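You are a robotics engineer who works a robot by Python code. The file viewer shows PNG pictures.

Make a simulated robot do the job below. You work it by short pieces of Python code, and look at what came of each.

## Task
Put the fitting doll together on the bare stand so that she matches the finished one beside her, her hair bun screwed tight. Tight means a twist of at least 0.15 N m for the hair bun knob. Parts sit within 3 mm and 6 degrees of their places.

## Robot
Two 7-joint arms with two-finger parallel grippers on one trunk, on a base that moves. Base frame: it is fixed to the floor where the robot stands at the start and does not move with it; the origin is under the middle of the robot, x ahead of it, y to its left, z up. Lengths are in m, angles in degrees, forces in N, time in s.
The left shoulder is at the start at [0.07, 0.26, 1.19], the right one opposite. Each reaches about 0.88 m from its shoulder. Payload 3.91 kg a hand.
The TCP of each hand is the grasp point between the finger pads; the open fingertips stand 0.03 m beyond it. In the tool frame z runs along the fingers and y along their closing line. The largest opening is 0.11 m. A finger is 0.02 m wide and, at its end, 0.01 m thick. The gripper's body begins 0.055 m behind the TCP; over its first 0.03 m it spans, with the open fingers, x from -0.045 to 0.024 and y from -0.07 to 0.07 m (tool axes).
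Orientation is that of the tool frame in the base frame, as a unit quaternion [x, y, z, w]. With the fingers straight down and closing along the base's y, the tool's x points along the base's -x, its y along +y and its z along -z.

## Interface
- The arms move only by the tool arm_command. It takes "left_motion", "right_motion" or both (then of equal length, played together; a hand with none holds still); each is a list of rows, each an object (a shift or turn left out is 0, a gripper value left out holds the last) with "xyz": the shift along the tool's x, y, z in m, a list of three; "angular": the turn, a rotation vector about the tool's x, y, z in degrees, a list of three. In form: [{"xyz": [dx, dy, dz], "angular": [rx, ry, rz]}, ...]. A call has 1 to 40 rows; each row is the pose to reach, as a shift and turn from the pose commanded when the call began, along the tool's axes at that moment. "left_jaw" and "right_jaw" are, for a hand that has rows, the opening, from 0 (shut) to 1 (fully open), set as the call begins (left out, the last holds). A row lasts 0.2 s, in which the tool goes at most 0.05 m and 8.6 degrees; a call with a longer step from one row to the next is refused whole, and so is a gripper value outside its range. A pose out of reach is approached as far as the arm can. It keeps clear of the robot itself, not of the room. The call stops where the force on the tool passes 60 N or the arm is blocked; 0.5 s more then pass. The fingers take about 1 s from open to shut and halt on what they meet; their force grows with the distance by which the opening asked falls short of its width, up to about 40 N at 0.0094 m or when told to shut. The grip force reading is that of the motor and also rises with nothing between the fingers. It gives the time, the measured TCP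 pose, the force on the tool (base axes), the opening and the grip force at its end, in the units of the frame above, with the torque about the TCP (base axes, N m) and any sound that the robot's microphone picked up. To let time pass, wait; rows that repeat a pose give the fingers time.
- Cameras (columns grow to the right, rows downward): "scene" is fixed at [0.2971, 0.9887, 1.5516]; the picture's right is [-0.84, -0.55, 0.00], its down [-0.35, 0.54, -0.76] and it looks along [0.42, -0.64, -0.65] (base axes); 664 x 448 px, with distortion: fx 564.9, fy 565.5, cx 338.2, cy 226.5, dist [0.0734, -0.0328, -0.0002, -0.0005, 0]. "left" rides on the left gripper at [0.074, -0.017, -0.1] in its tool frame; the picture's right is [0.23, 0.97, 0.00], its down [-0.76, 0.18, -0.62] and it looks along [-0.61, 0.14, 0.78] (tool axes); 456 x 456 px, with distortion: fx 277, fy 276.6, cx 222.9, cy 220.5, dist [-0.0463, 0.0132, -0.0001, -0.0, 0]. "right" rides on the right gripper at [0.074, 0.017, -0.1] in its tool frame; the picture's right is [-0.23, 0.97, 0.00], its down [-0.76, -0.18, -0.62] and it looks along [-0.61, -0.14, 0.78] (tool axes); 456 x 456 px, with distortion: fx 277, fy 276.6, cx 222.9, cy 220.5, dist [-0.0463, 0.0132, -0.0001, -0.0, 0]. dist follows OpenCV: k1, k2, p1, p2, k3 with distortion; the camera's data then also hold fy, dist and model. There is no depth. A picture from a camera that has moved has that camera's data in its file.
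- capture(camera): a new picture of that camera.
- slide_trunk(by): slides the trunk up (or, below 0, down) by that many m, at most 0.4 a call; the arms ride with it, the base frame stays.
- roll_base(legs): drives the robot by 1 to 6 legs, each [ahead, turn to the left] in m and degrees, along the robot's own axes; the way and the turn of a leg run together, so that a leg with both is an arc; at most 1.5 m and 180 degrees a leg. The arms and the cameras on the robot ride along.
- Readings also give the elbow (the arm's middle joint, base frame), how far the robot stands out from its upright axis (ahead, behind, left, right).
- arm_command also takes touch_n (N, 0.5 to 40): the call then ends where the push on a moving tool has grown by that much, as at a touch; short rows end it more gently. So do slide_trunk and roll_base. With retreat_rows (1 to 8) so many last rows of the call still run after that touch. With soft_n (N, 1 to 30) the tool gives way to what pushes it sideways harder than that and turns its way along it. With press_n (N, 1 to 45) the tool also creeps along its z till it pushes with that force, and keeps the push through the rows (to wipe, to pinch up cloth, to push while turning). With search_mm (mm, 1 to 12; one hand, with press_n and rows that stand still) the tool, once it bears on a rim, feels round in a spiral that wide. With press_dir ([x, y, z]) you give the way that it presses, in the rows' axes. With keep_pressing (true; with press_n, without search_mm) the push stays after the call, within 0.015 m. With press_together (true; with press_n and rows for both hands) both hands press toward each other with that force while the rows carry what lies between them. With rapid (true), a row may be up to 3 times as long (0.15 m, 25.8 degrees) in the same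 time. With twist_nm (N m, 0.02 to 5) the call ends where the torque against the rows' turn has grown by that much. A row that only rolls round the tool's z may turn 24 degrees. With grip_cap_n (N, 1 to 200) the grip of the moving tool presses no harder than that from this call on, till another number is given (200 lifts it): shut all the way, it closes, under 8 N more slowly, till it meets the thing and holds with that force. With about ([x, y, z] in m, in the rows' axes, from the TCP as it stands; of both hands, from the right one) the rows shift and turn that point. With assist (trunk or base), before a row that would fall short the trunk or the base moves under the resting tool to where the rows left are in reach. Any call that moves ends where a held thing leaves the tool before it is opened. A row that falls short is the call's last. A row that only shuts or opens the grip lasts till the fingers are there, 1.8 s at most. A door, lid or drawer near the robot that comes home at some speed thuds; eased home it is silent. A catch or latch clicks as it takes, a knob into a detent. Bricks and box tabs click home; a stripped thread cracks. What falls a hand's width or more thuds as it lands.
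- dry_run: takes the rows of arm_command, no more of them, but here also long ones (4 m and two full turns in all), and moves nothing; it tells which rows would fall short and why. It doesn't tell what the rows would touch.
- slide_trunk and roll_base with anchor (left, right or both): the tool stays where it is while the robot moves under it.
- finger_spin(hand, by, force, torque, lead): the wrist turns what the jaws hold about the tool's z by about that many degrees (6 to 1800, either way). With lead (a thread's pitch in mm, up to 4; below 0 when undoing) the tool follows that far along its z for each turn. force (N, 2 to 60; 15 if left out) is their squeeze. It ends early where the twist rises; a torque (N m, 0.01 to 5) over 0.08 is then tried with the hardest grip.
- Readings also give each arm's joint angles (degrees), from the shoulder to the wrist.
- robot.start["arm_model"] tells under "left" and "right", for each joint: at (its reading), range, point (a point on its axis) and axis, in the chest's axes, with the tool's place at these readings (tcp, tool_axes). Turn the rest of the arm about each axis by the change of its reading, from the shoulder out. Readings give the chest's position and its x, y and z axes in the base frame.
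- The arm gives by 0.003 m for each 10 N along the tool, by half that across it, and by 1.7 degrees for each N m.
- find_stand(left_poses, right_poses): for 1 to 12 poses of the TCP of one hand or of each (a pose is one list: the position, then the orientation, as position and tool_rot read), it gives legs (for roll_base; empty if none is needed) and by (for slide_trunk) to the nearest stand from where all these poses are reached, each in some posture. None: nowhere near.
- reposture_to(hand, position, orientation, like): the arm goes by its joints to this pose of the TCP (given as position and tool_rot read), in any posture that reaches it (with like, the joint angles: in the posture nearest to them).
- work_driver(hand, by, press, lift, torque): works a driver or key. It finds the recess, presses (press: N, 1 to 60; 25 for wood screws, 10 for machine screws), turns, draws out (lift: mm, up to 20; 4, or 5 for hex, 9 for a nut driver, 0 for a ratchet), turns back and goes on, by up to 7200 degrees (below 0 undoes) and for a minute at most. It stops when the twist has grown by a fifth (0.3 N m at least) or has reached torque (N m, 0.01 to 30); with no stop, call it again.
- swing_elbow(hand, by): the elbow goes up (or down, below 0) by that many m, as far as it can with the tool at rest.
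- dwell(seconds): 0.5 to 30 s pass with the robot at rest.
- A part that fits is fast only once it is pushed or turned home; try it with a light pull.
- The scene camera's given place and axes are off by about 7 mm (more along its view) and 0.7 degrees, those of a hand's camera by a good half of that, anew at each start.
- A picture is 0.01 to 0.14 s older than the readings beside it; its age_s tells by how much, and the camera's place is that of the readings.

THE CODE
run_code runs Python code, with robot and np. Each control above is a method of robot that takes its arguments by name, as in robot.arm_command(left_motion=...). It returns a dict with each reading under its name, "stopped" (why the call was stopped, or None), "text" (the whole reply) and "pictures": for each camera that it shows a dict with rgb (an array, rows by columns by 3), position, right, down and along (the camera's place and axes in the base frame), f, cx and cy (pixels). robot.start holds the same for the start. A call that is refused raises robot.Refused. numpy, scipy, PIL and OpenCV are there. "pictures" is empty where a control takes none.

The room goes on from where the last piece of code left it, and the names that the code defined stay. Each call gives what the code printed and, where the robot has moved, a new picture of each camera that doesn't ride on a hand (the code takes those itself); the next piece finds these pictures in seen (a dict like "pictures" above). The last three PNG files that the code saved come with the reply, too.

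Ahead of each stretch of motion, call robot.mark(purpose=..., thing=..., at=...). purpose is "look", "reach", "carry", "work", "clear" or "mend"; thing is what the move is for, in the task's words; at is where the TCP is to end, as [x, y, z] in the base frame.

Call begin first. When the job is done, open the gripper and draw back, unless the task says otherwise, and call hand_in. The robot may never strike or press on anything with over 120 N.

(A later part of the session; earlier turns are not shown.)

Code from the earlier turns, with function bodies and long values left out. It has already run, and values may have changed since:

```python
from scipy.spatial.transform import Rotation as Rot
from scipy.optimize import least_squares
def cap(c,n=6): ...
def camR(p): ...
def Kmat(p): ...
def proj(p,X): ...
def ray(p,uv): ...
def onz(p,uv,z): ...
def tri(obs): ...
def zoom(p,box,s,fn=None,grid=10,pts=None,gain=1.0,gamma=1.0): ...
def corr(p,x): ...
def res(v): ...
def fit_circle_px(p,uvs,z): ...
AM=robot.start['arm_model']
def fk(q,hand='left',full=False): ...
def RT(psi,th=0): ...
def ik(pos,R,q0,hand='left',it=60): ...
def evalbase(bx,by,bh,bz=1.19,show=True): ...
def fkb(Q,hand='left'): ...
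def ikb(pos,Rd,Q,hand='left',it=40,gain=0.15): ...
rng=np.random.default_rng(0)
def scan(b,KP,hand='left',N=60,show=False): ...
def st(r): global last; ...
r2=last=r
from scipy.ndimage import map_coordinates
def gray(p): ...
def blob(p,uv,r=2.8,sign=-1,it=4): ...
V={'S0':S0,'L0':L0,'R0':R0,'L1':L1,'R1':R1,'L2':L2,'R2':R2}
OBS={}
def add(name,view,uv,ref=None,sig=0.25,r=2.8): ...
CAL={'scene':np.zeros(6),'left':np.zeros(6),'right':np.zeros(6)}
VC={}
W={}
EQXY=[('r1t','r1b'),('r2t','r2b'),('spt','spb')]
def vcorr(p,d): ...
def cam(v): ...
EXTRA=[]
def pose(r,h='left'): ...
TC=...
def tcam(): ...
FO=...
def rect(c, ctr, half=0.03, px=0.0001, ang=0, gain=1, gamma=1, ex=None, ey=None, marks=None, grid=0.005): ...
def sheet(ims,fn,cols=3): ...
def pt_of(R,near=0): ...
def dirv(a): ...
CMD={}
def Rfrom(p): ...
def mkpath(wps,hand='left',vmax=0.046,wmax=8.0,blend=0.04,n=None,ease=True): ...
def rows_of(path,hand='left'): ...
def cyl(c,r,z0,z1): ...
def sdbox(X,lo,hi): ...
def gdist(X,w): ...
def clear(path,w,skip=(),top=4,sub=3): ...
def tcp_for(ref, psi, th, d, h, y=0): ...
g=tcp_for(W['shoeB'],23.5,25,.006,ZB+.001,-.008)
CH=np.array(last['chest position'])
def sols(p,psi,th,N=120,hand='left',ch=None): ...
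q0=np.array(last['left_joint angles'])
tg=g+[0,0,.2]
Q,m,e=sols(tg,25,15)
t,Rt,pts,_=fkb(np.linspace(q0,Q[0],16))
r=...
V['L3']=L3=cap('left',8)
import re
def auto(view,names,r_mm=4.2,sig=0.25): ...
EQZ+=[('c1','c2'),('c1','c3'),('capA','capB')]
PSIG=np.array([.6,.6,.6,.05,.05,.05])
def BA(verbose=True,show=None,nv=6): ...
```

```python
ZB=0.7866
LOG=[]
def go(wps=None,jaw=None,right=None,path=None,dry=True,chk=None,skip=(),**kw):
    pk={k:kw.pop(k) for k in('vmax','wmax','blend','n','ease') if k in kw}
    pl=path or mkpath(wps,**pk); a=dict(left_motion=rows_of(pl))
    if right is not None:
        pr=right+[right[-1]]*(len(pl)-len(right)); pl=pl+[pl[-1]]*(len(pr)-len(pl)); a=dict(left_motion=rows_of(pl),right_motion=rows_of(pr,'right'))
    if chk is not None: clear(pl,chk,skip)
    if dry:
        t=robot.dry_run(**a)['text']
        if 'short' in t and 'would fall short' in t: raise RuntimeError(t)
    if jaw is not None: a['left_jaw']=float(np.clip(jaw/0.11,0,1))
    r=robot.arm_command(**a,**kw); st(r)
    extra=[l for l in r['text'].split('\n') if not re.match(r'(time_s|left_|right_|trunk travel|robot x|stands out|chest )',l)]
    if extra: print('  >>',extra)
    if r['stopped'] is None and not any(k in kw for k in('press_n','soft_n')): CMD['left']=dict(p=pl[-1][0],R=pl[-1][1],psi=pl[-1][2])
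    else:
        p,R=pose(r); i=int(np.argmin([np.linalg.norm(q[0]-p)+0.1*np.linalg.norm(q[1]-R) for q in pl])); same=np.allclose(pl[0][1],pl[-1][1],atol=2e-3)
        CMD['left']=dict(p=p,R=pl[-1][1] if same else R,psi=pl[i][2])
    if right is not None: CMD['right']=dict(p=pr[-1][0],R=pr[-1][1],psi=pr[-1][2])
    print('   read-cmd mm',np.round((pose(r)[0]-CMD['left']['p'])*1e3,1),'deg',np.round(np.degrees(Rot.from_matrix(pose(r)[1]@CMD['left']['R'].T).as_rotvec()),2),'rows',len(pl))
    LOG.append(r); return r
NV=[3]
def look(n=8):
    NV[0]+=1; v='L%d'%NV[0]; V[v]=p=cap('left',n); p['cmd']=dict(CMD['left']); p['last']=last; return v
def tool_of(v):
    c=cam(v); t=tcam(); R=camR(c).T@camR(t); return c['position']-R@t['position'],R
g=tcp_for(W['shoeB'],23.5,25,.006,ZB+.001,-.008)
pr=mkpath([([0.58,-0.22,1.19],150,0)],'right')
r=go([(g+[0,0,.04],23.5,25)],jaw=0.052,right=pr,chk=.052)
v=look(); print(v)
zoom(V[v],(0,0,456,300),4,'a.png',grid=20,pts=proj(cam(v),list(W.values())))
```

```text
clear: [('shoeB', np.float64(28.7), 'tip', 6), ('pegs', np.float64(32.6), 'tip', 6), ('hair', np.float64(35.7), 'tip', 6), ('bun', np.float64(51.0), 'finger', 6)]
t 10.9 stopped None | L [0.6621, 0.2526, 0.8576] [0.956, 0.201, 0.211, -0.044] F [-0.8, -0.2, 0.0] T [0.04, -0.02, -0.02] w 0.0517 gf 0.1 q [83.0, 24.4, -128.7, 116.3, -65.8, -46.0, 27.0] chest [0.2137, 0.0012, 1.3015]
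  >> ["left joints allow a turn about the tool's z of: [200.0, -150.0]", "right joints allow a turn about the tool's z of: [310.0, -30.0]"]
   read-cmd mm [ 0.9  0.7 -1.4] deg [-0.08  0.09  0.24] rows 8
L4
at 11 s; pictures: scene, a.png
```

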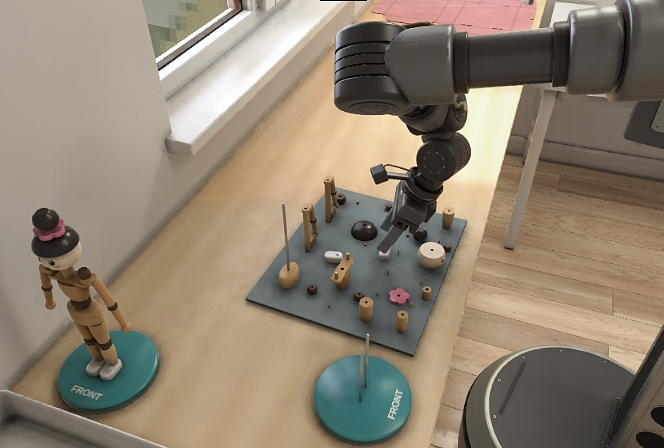

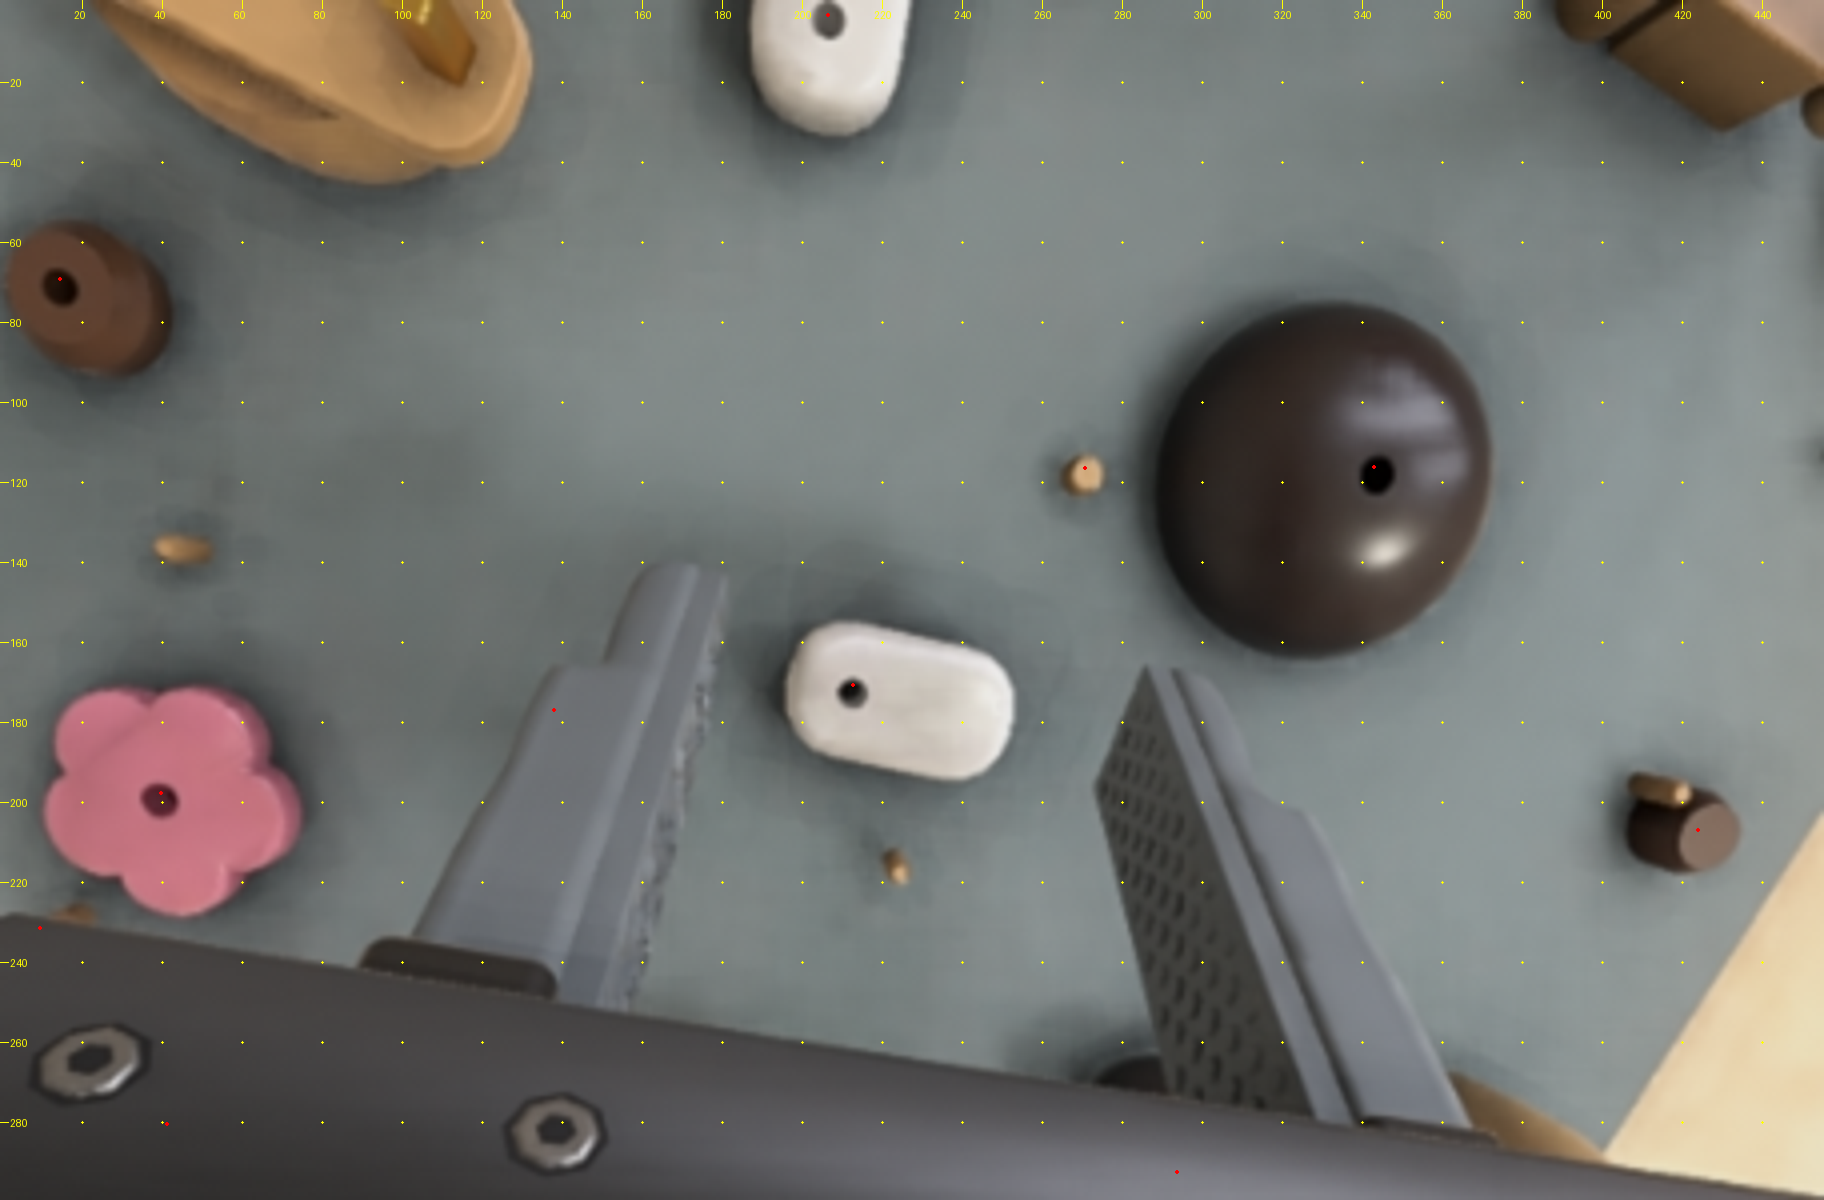

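```python
from scipy.ndimage import gaussian_filter1d
def circ(c,ctr,r0,dr,sign=1,ex=np.array([1.,0,0]),ey=np.array([0,1.,0]),arc=None,fixr=None,chan=None,it=3,n=48,log=False):
    g=gray(c) if chan is None else c['f32']@np.array(chan,float)
    if log: g=np.log(np.maximum(g,1)+8)
    ctr=np.array(ctr,float)
    a=np.radians(np.linspace(0,360,n,endpoint=False) if arc is None else np.concatenate([np.linspace(u,w,max(4,int(n*abs(w-u)/360))) for u,w in arc])); D=np.cos(a)[:,None]*ex+np.sin(a)[:,None]*ey
    for k in range(it):
        rs=np.arange(max(r0-dr,1e-4),r0+dr,5e-5); uv=proj(c,(ctr+rs[None,:,None]*D[:,None]).reshape(-1,3))
        I=map_coordinates(g,[uv[:,1],uv[:,0]],order=3,mode='nearest').reshape(len(a),-1); G=gaussian_filter1d(I,4,axis=1,order=1,mode='nearest')
        G=G*sign if sign else np.abs(G); j=G.argmax(1); w=np.sqrt(np.clip(G.max(1),0,None)/G.max()); rr=rs[j]; w=w*((j>1)&(j<len(rs)-2))
        P2=np.c_[rr*np.cos(a),rr*np.sin(a)]*1e3
        s=least_squares(lambda x:w*(np.linalg.norm(P2-x[:2],axis=1)-(fixr*1e3 if fixr else x[2]))+0*x[2],[0,0,r0*1e3],loss='cauchy',f_scale=0.12)
        ctr=ctr+(s.x[0]*ex+s.x[1]*ey)*1e-3; r0=fixr or s.x[2]*1e-3
    return ctr,r0,np.median(np.abs(s.fun))
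def holes_in(view,names,sig=0.25):
    c=cam(view)
    for k in names:
        uv=proj(c,W[k]); d=np.linalg.norm(W[k]-c['position']); rr=3.6e-3*277/d
        if not(rr<uv[0]<455-rr and rr<uv[1]<455-rr): print('out',k); continue
        X=onz(c,blob(V[view],uv,max(2.8,rr*1.3),-1,it=8),W[k][2]); X,r_,e=circ(c,X,.0026,.0013)
        OBS.setdefault(k,{})[view]=(proj(c,X),max(sig,0.12e-3*277/d)); print(k,np.round((X-W[k])*1e3,1)[:2],'r%.2f e%.2f'%(r_*1e3,e),end='; ')
    print()
holes_in('L4',['shoeB','hair','kneeA','flower'])
holes_in('L3',['chest','shoeA','shoeB','kneeA','thighA','shinA','neck','head','shinB','thighB','hair','waist'])
add('shoeA','L4',(206.6,4.4),sig=.5);add('p3','L4',(270.8,118),sig=.4);add('capB','L4',(426.5,208.3),sig=.4)
FO+=[([.01,.0259,.03],(286,165.5)),([-.01,.0259,.03],(273.2,196.5)),([.01,-.0259,.03],(181,142.8))]
BA(show=['shoeB','hair','kneeA','flower','capB','c1','r1t','r2t']); print(proj(tcam(),[f[0] for f in FO])-np.array([f[1] for f in FO]))
for v in('L3','L4'):
    p,R=tool_of(v); print(v,p,pt_of(R),V[v].get('cmd',{}).get('p'))
g=tcp_for(W['shoeB'],23.5,25,.006,ZB+.001,-.008); print(g)
clear([(g,RT(23.5,25),0)],.052)
```

```text
shoeB [-1.  -0.8] r2.18 e0.04; hair [-0.5 -1.2] r2.69 e0.04; kneeA [-0.9 -0.5] r2.27 e0.01; flower [-1.2 -0.5] r2.70 e0.04; 
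chest [-0.1  0.1] r2.93 e0.04; shoeA [0.2 0.1] r2.09 e0.04; shoeB [0.  0.2] r1.73 e0.05; kneeA [-0.1  0. ] r1.89 e0.05; thighA [ 0. -0.] r2.10 e0.05; shinA [ 0. -0.] r2.14 e0.04; neck [-0.   0.1] r2.45 e0.05; head [-0.1  0.1] r2.37 e0.06; shinB [ 0.  -0.1] r1.87 e0.05; thighB [-0.1 -0.1] r1.78 e0.05; hair [0.1 0. ] r2.47 e0.05; waist [ 0.1 -0. ] r2.46 e0.04; 
cost 32.1 n 192
scene [-1.11  0.36  1.18 -0.04  0.05 -0.05] +- [1.94 1.98 1.97 0.11 0.11 0.12]
left [-3.5   2.52  8.2   0.18  0.23 -0.21] +- [0.28 0.26 0.46 0.08 0.08 0.09]
R0 [ 0.1  -0.14 -0.18 -0.01 -0.   -0.01]
L1 [-0.36 -0.97  0.06 -0.04  0.01 -0.02]
R1 [-0.23  0.17  0.11  0.01  0.01  0.01]
L2 [-0.34  0.29 -0.5   0.02  0.03  0.04]
L3 [ 0.27 -0.4   0.56 -0.02  0.01 -0.02]
L4 [ 0.52  0.42 -0.25  0.02 -0.   -0.01]
shoeB [0.6664 0.2629 0.8014] [0.4 0.4 0.9] {}
hair [0.7382 0.218  0.8071] [0.5 0.5 0.9] {}
kneeA [0.65   0.3832 0.8013] [0.4 0.4 0.9] {}
flower [0.5909 0.3421 0.7953] [0.4 0.4 0.9] {}
capB [0.7335 0.1231 0.7971] [0.7 0.8 1. ] {}
c1 [0.5122 0.4387 0.7859] [0.8 0.7 1.2] {}
r1t [0.5434 0.5391 0.9209] [0.5 0.6 0.9] {}
r2t [0.5378 0.5631 0.9208] [0.6 0.6 0.9] {}
[[ 0.0453 -0.5136]
 [ 0.2298  0.4561]
 [ 0.375  -0.1431]
 [-0.5533  0.8661]
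 [-0.9263 -0.4795]
 [-1.234   0.8119]
 [ 1.1424  0.2289]]
L3 [0.6627 0.253  1.0202] (np.float64(25.042040598489237), np.float64(14.912771972216957)) None
L4 [0.6613 0.2538 0.8586] (np.float64(23.614154857404287), np.float64(24.82588152186689)) [0.6612 0.2519 0.859 ]
[0.6607 0.2517 0.819 ]
clear: [('shoeB', np.float64(6.5), 'tip', 0), ('pegs', np.float64(12.1), 'tip', 0), ('hair', np.float64(19.6), 'tip', 0), ('head', np.float64(27.3), 'body', 0)]
at 11 s; pictures: none, as the robot has not moved
```

```python
def fres(x):
    t=corr(TC,x[6:12]); P=np.array([f[0] for f in FO]); U=np.array([f[1] for f in FO])
    def rr(a):
        Q=P+1e-3*np.c_[np.sign(P[:,0])*a[0],np.sign(P[:,1])*a[1],np.full(len(P),a[2])]
        return np.r_[((proj(t,Q)-U)/0.5).ravel(),a/[0.7,0.8,1.0]]
    r0=rr(np.zeros(3)); J=np.stack([rr(e)-r0 for e in np.eye(3)],1); a=-np.linalg.lstsq(J,r0,rcond=None)[0]; fres.a=a
    return rr(a)
EXTRA[:]=[fres]
BA(show=['shoeB','flower','c1','r1t','r2t'],nv=2); print(fres.a,tcam()['position'])
def sync(v):
    p,R=tool_of(v); print('sync',np.round((p-CMD['left']['p'])*1e3,2),np.round(pt_of(R,CMD['left']['psi']),2)); CMD['left']['p']=p
sync('L4')
ZB=W['shoeB'][2]-0.014; print(ZB)
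g=tcp_for(W['shoeB'],23.5,25,.006,ZB+.0012,-.008)
r=go([(g+[0,0,.015],23.5,25),(g,23.5,25)],vmax=.02,blend=.01)
v=look(); 
zoom(V[v],(100,80,360,280),6,'a.png',grid=20,pts=proj(cam(v),list(W.values())))
```

```text
cost 26.8 n 195
scene [-0.35 -0.41 -0.49 -0.07  0.08 -0.05] +- [1.9  2.07 2.07 0.11 0.1  0.12]
left [-3.64  2.75  5.94  0.26  0.2  -0.2 ] +- [0.23 0.64 1.1  0.08 0.08 0.08]
L3 [-0.06 -0.54  0.45 -0.02  0.01 -0.02]
L4 [ 0.35  0.26 -0.36  0.02 -0.   -0.01]
shoeB [0.6661 0.263  0.8034] [0.5 0.4 1.4] {}
flower [0.5906 0.3422 0.7973] [0.4 0.4 1.4] {}
c1 [0.5118 0.4387 0.788 ] [0.8 0.7 1.6] {}
r1t [0.5429 0.5392 0.9227] [0.6 0.6 1.4] {}
r2t [0.5373 0.5631 0.9227] [0.6 0.6 1.4] {}
[-0.1389  0.9791  0.216 ] [ 0.0675 -0.0192 -0.0971]
sync [-0.13  1.77 -0.49] [23.62 24.82]
0.7894194782130031
t 12.1 stopped None | L [0.6611, 0.2488, 0.8215] [0.956, 0.201, 0.211, -0.045] F [-0.3, -0.1, 0.0] T [0.0, 0.01, 0.0] w 0.0517 gf 0.1 q [76.7, 25.2, -125.8, 110.7, -63.2, -48.9, 20.4] chest [0.2136, 0.001, 1.2995]
  >> ["left joints allow a turn about the tool's z of: [200.0, -160.0]"]
   read-cmd mm [ 0.6 -3.  -0.5] deg [0.03 0.11 0.26] rows 4
at 12 s; pictures: scene, a.png
```

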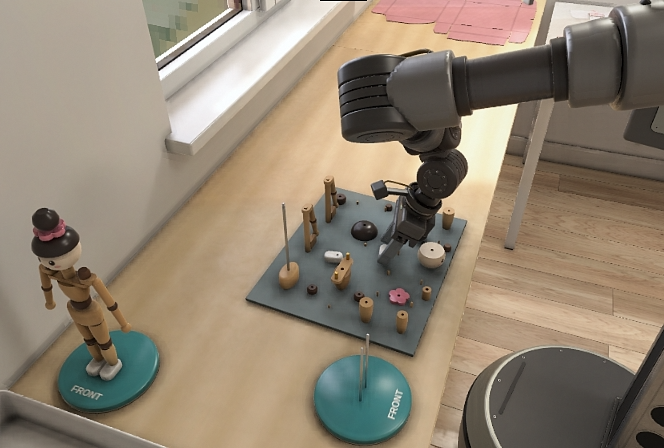

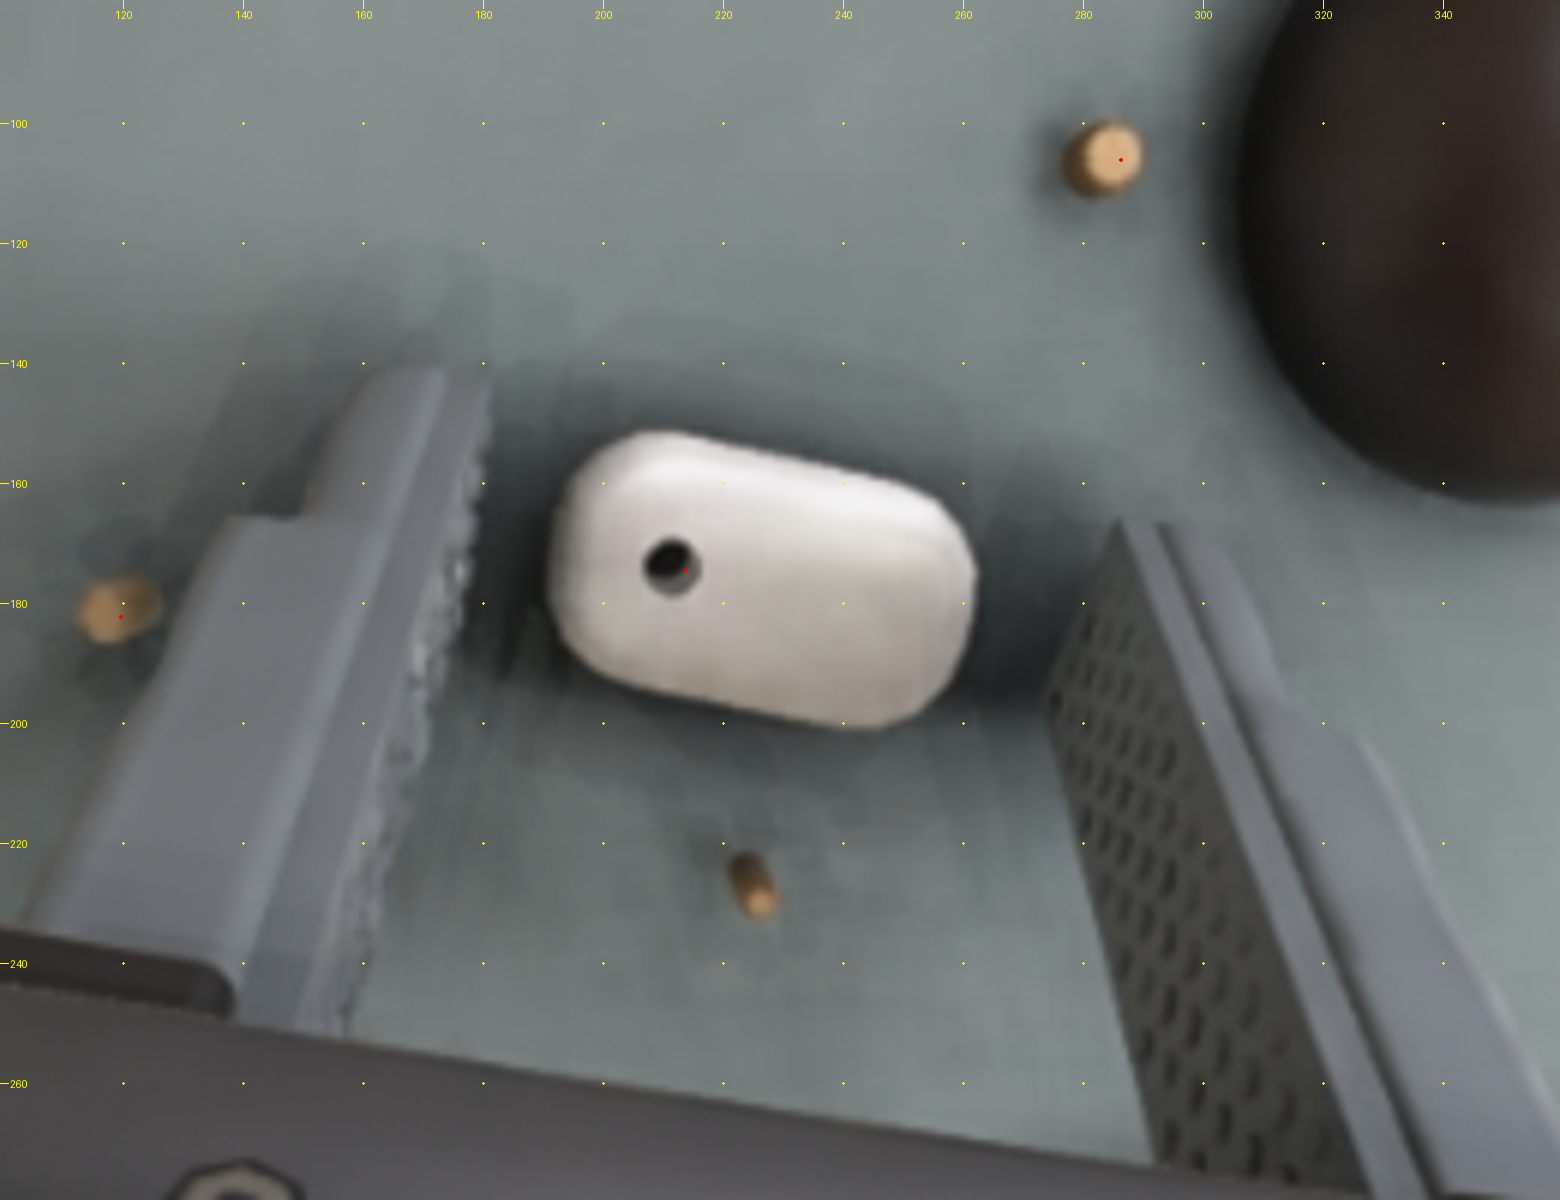

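```python
holes_in('L5',['shoeB']); add('p3','L5',(285,105.3),sig=.5); add('p1','L5',(116.8,181.8),sig=.5); add('hair','L5',proj(cam('L5'),circ(cam('L5'),onz(cam('L5'),blob(V['L5'],proj(cam('L5'),W['hair']),7),W['hair'][2]),.0027,.001)[0]))
holes_in('L5',['flower','kneeA'])
BA(show=['shoeB'],nv=2); sync('L5'); print(CMD['left']['p'],g)
p0=CMD['left']['p'].copy(); tgt=np.array([g[0],g[1],p0[2]])
r=go(path=[(tgt-[0,0,.001*k],CMD['left']['R'],23.5) for k in range(1,6)],touch_n=2.0,dry=False)
v=look(); print(v); holes_in(v,['shoeB','hair','flower','kneeA']); BA(show=['shoeB'],nv=2); p,R=tool_of(v); print(p,(p+R@[-.01,0,.03]),W['shoeB'][2]-(p+R@[-.01,0,.03])[2])
```

```text
shoeB [-0.4  1. ] r2.26 e0.04; 
out flower
out kneeA

cost 28.3 n 203
scene [-0.35 -0.41 -0.19 -0.07  0.08 -0.05] +- [1.9  2.06 2.01 0.11 0.1  0.12]
left [-3.65  2.75  5.98  0.26  0.19 -0.2 ] +- [0.22 0.63 1.1  0.08 0.07 0.08]
L4 [ 0.23  0.51 -0.28  0.03  0.   -0.01]
L5 [ 0.27 -0.68 -0.03 -0.01 -0.    0.  ]
shoeB [0.666  0.2633 0.8036] [0.4 0.4 1.4] {}
sync [ 0.08 -1.51  0.62] [23.69 24.85]
[0.6606 0.2503 0.8227] [0.6605 0.2518 0.822 ]
t 13.7 stopped stopped in row 5 (left hand): the force on the tool changed by as much as was asked; the commanded pose now lies on the row's line, as far along as the tool got | L [0.6597, 0.2514, 0.8195] [0.956, 0.201, 0.211, -0.044] F [-0.4, 0.1, 0.4] T [0.03, -0.03, 0.01] w 0.0515 gf 0.0 q [76.4, 25.7, -125.9, 110.5, -62.3, -49.1, 19.3] chest [0.2136, 0.0008, 1.2995]
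  >> ["left joints allow a turn about the tool's z of: [200.0, -160.0]", "stopped in row 5 (left hand): the force on the tool changed by as much as was asked; the commanded pose now lies on the row's line, as far along as the tool got"]
   read-cmd mm [0. 0. 0.] deg [-0.08  0.09  0.24] rows 5
L6
shoeB [ 0.7 -0. ] r2.21 e0.00; hair [0.5 0.2] r2.67 e0.00; out flower
out kneeA

cost 29.0 n 207
scene [-0.35 -0.46 -0.45 -0.07  0.09 -0.04] +- [1.9  2.06 1.99 0.11 0.1  0.12]
left [-3.67  2.82  5.94  0.25  0.18 -0.2 ] +- [0.22 0.62 1.09 0.08 0.07 0.08]
L5 [ 0.43 -0.68 -0.16 -0.01 -0.01  0.01]
L6 [-0.5  -0.    0.23 -0.    0.   -0.01]
shoeB [0.6661 0.2632 0.8035] [0.4 0.4 1.3] {}
[0.6602 0.2529 0.82  ] [0.6635 0.2543 0.7886] 0.014905450327790448
at 14 s; pictures: scene
```

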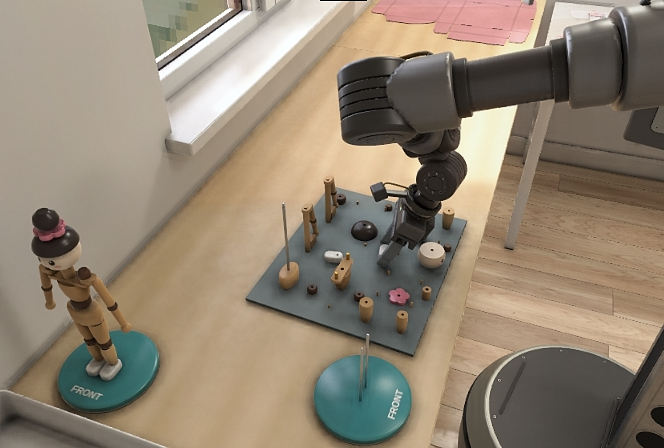

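```python
ZB=0.789
sync('L6')
def grip(w=0.0,cap_n=None,dz=0):
    c=CMD['left']; kw={} if cap_n is None else dict(grip_cap_n=cap_n)
    return go(path=[(c['p']+[0,0,dz],c['R'],c['psi'])],jaw=w,dry=False,**kw)
r=grip(0,20)
v=look()
def tv(v):  # the picture with the camera in the tool frame
    t=tcam(); t['f32']=V[v]['f32']; t['rgb']=V[v]['rgb']; return t
def inhand(v,guess,th,r0=.00225,dr=.0011,rb=7,**kw):
    # hole centre on the level plane through guess (tool frame)
    t=tv(v); up=np.array([np.sin(np.radians(th)),0,-np.cos(np.radians(th))]); ex=np.array([np.cos(np.radians(th)),0,np.sin(np.radians(th))]); ey=np.array([0,-1.,0])
    uv=blob(V[v],proj(t,guess),rb,-1,it=10); d=ray(t,uv); X=t['position']+d*((guess-t['position'])@up)/(d@up)
    X,r_,e=circ(t,X,r0,dr,ex=ex,ey=ey,**kw); print('in hand',np.round(X*1e3,2),'r %.2f e %.2f'%(r_*1e3,e),'px',proj(t,X)); return X,ex,ey,up
p,R=tool_of('L6'); H,ex,ey,up=inhand(v,R.T@(W['shoeB']-p),25)
sheet([rect(tv(v),H,ex=-ey,ey=ex),zoom(V[v],(150,100,310,260),4,grid=20)],'a.png')
```

```text
sync [0.53 1.48 0.53] [23.69 24.83]
t 15.1 stopped None | L [0.6601, 0.2527, 0.8203] [0.956, 0.2, 0.21, -0.045] F [0.2, 0.2, 1.5] T [0.01, 0.0, 0.02] w 0.035 gf 18.8 q [76.4, 25.8, -125.9, 110.5, -62.3, -49.1, 19.2] chest [0.2136, 0.0007, 1.2995]
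  >> ["left joints allow a turn about the tool's z of: [200.0, -160.0]"]
   read-cmd mm [-0.1 -0.2  0.3] deg [0.03 0.23 0.16] rows 1
in hand [ 1.72 -8.06 18.99] r 2.23 e 0.04 px [215.0644 176.5315]
at 15 s; pictures: scene, a.png
```

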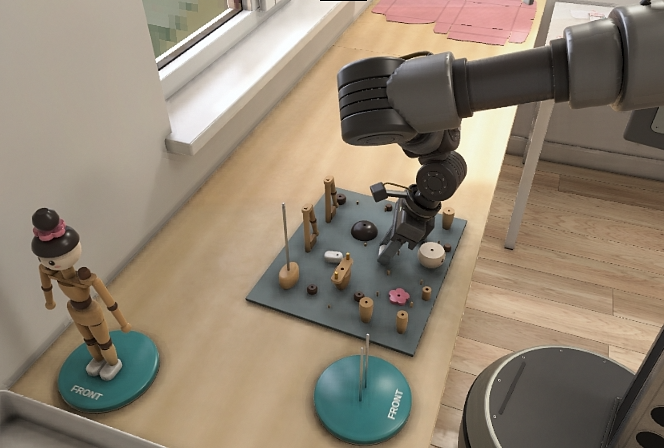

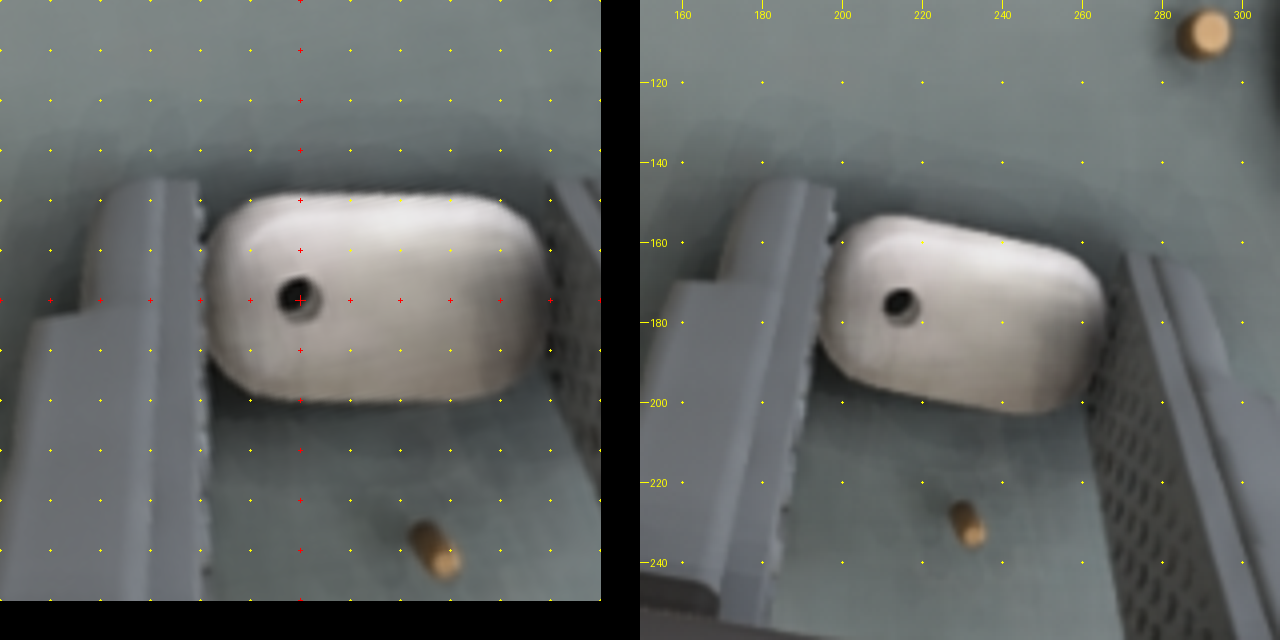

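```python
def put(Hh,target,psi,th):  # TCP that brings the tool point Hh to target
    return np.array(target)-RT(psi,th)@Hh
PS=-76.8
HB=H-up*0.014   # the hole's lower mouth
hov=put(HB,W['r2t']+dirv(103.2)*.018+[0,0,.02],PS,25)
p0=CMD['left']['p']
robot.mark(purpose='carry',thing='shoe',at=put(HB,W['r2b'],PS,25).tolist())
r=go([(p0+[0,0,.17],10,25,.11),(hov+[0,0,.02],PS,25,.03),(hov,PS,25)],chk=.036,skip=['shoeB'])
v=look(); print(v)
H2,_,_,_=inhand(v,H,25)
zoom(V[v],(0,0,456,300),4,'a.png',grid=20,pts=proj(cam(v),list(W.values())))
```

```text
clear: [('pegs', np.float64(21.7), 'tip', 0), ('hair', np.float64(27.2), 'tip', 0), ('r2', np.float64(29.3), 'tip', 15), ('r1', np.float64(41.8), 'tip', 15)]
t 18.7 stopped None | L [0.5242, 0.5861, 0.9728] [0.767, -0.604, 0.168, 0.135] F [0.4, -0.3, -0.1] T [0.0, -0.01, -0.01] w 0.035 gf 18.8 q [88.9, 95.7, -104.9, 96.8, -67.9, 22.4, -164.6] chest [0.2132, 0.0004, 1.295]
  >> ["left joints allow a turn about the tool's z of: [0.0, -340.0]"]
   read-cmd mm [ 1.1 -2.2 -0.5] deg [0.05 0.26 0.31] rows 16
L8
in hand [ 1.55 -8.15 18.91] r 2.28 e 0.00 px [214.809  176.8637]
at 19 s; pictures: scene, a.png
```

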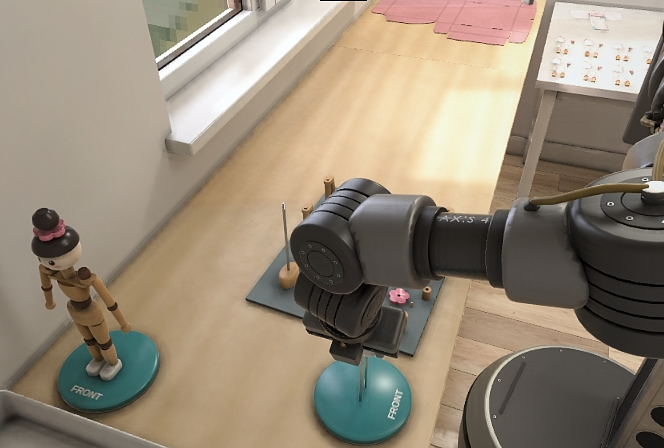

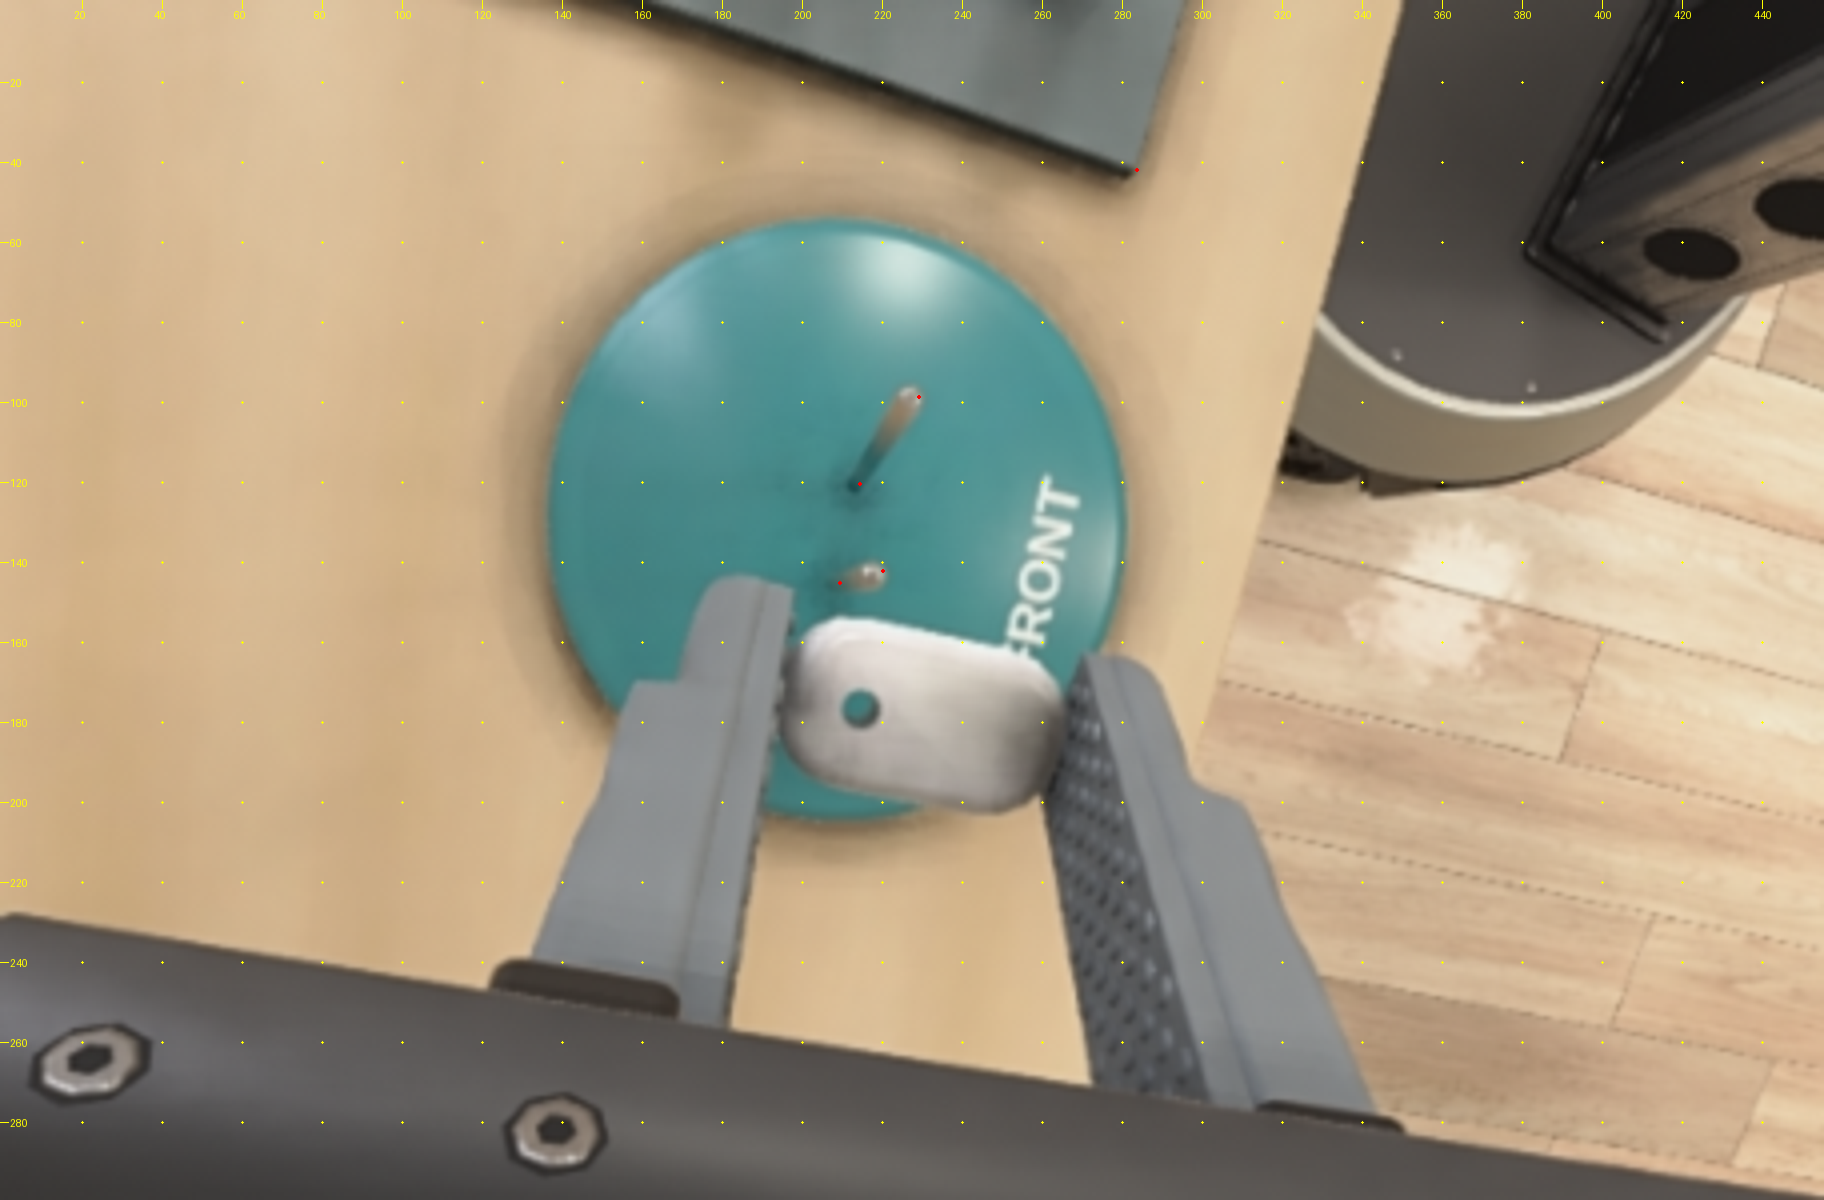

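```python
c=cam('L8'); chan=[1,-0.5,-0.5]
for k in('r1t','r2t'):
    X=onz(c,(226.5,99.5) if k=='r1t' else (217.2,143.7),W[k][2]-.001)
    a0=np.degrees(np.arctan2(*(X-c['position'])[1::-1]))
    X,r_,e=circ(c,X,.002,.001,sign=-1,chan=[1,0,0],arc=[(a0-100,a0+100)]); print(k,X,r_,e,proj(c,X),(X-W[k])*1e3); OBS[k]['L8']=(proj(c,X),0.25)
def disc(v,z=None,arc=None):
    c=cam(v); ctr=(W['r1b']+W['r2b'])/2; ctr[2]=z or ctr[2]-.002
    return circ(c,ctr,.075,.004,sign=1,chan=[1,-.5,-.5],arc=arc,n=120)
print(disc('L8',arc=[(150,400)]),(W['r1b']+W['r2b'])/2)
sheet([zoom(V['L8'],(195,85,245,155),14,pts=[OBS[k]['L8'][0] for k in('r1t','r2t')]),zoom(V['L8'],(240,110,290,180),14)],'a.png')
```

```text
r1t [0.5439 0.54   0.9218] 0.0016645633132684253 0.010608570231594977 [226.8702  99.3738] [ 1.046   0.7476 -1.    ]
r2t [0.5382 0.5648 0.9218] 0.0018438816951031154 0.03498619499170544 [217.6543 143.8757] [ 0.9472  1.478  -1.    ]
(array([0.5411, 0.5523, 0.7956]), np.float64(0.07402724002121189), np.float64(0.05166506538579158)) [0.5401 0.5513 0.7976]
at 19 s; pictures: a.png
```

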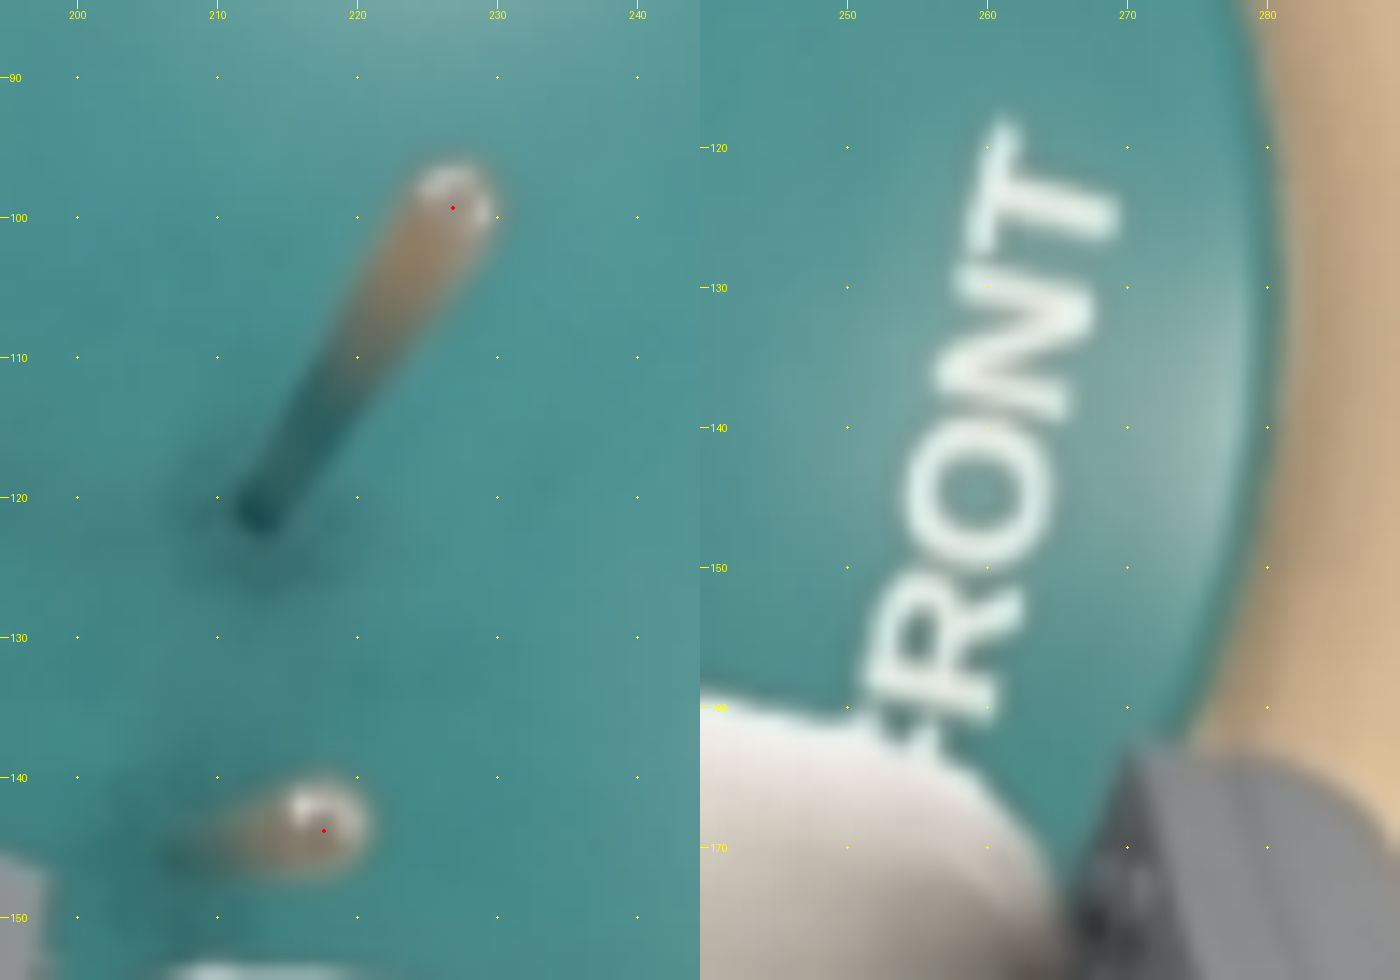

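```python
add('r1b','L8',(212.9,120.9),sig=.4);add('r2b','L8',(208,145.7),sig=.7);add('c1','L8',(282.5,40.8),sig=.6)
add('O','L8',(259.3,144.7),sig=.25);add('O','L0',(279.3,133),sig=.5);add('O','S0',(395.3,403.4),sig=.5);EQZ.append(('O','r1b'))
BA(show=['r1t','r2t','r1b','O','c1'],nv=2); sync('L8'); print(W['r2t']-W['r1t'])
p,R=tool_of('L8'); H=H2; HB=H-up*.014
def aim(v,Hh,target):  # shift that brings the tool point to the target, by the picture's own pose
    p,R=tool_of(v); return np.array(target)-(p+R@Hh)
d=aim('L8',HB,W['r2t']+[0,0,.004]); print(d)
p1=CMD['left']['p']+d
full=mkpath([(p1+[0,0,.004],PS,25,.004),(p1-[0,0,.13],PS,25)],vmax=.02); print(robot.dry_run(left_motion=rows_of(full))['text']); clear(full,.036,skip=['shoeB'])
r=go([(p1+[0,0,.006],PS,25,.005),(p1,PS,25)],vmax=.02)
v=look(); print(v)
zoom(V[v],(170,80,290,210),10,'a.png',grid=10,pts=proj(cam(v),list(W.values())))
```

```text
cost 32.5 n 221
scene [-1.27  0.41 -0.48 -0.09  0.05 -0.11] +- [1.79 1.99 1.93 0.1  0.1  0.11]
left [-3.64  2.33  6.51  0.3   0.2  -0.25] +- [0.2  0.59 1.06 0.07 0.07 0.07]
L6 [-0.48  0.05  0.22 -0.    0.   -0.01]
L8 [-0.5  -0.49 -0.21 -0.    0.01 -0.  ]
r1t [0.5434 0.5396 0.922 ] [0.4 0.4 1.2] {}
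r2t [0.5377 0.564  0.9219] [0.4 0.4 1.2] {}
r1b [0.5434 0.5396 0.7969] [0.4 0.4 1.4] {}
O [0.4901 0.54   0.7969] [0.5 0.5 1.4] {}
c1 [0.5126 0.4387 0.7879] [0.6 0.6 1.4] {}
sync [ 1.55 -0.59  0.4 ] [-76.47  24.92]
[-0.0056  0.0245 -0.0001]
[ 0.0031 -0.0165 -0.0173]
every row is in reach
clear: [('r2', np.float64(7.5), 'tip', 8), ('r1', np.float64(13.8), 'tip', 5), ('shinA', np.float64(136.0), 'tip', 9), ('thighA', np.float64(139.1), 'tip', 8)]
t 19.6 stopped None | L [0.5262, 0.5699, 0.955] [0.765, -0.607, 0.166, 0.136] F [0.0, -0.2, -0.5] T [0.0, 0.01, 0.0] w 0.035 gf 19.0 q [86.9, 94.6, -107.2, 99.1, -62.6, 20.9, -161.9] chest [0.2134, 0.0004, 1.295]
  >> ["left joints allow a turn about the tool's z of: [10.0, -330.0]"]
   read-cmd mm [-1.6 -1.3 -1.4] deg [ 0.12  0.41 -0.14] rows 3
L9
at 20 s; pictures: scene, a.png
```

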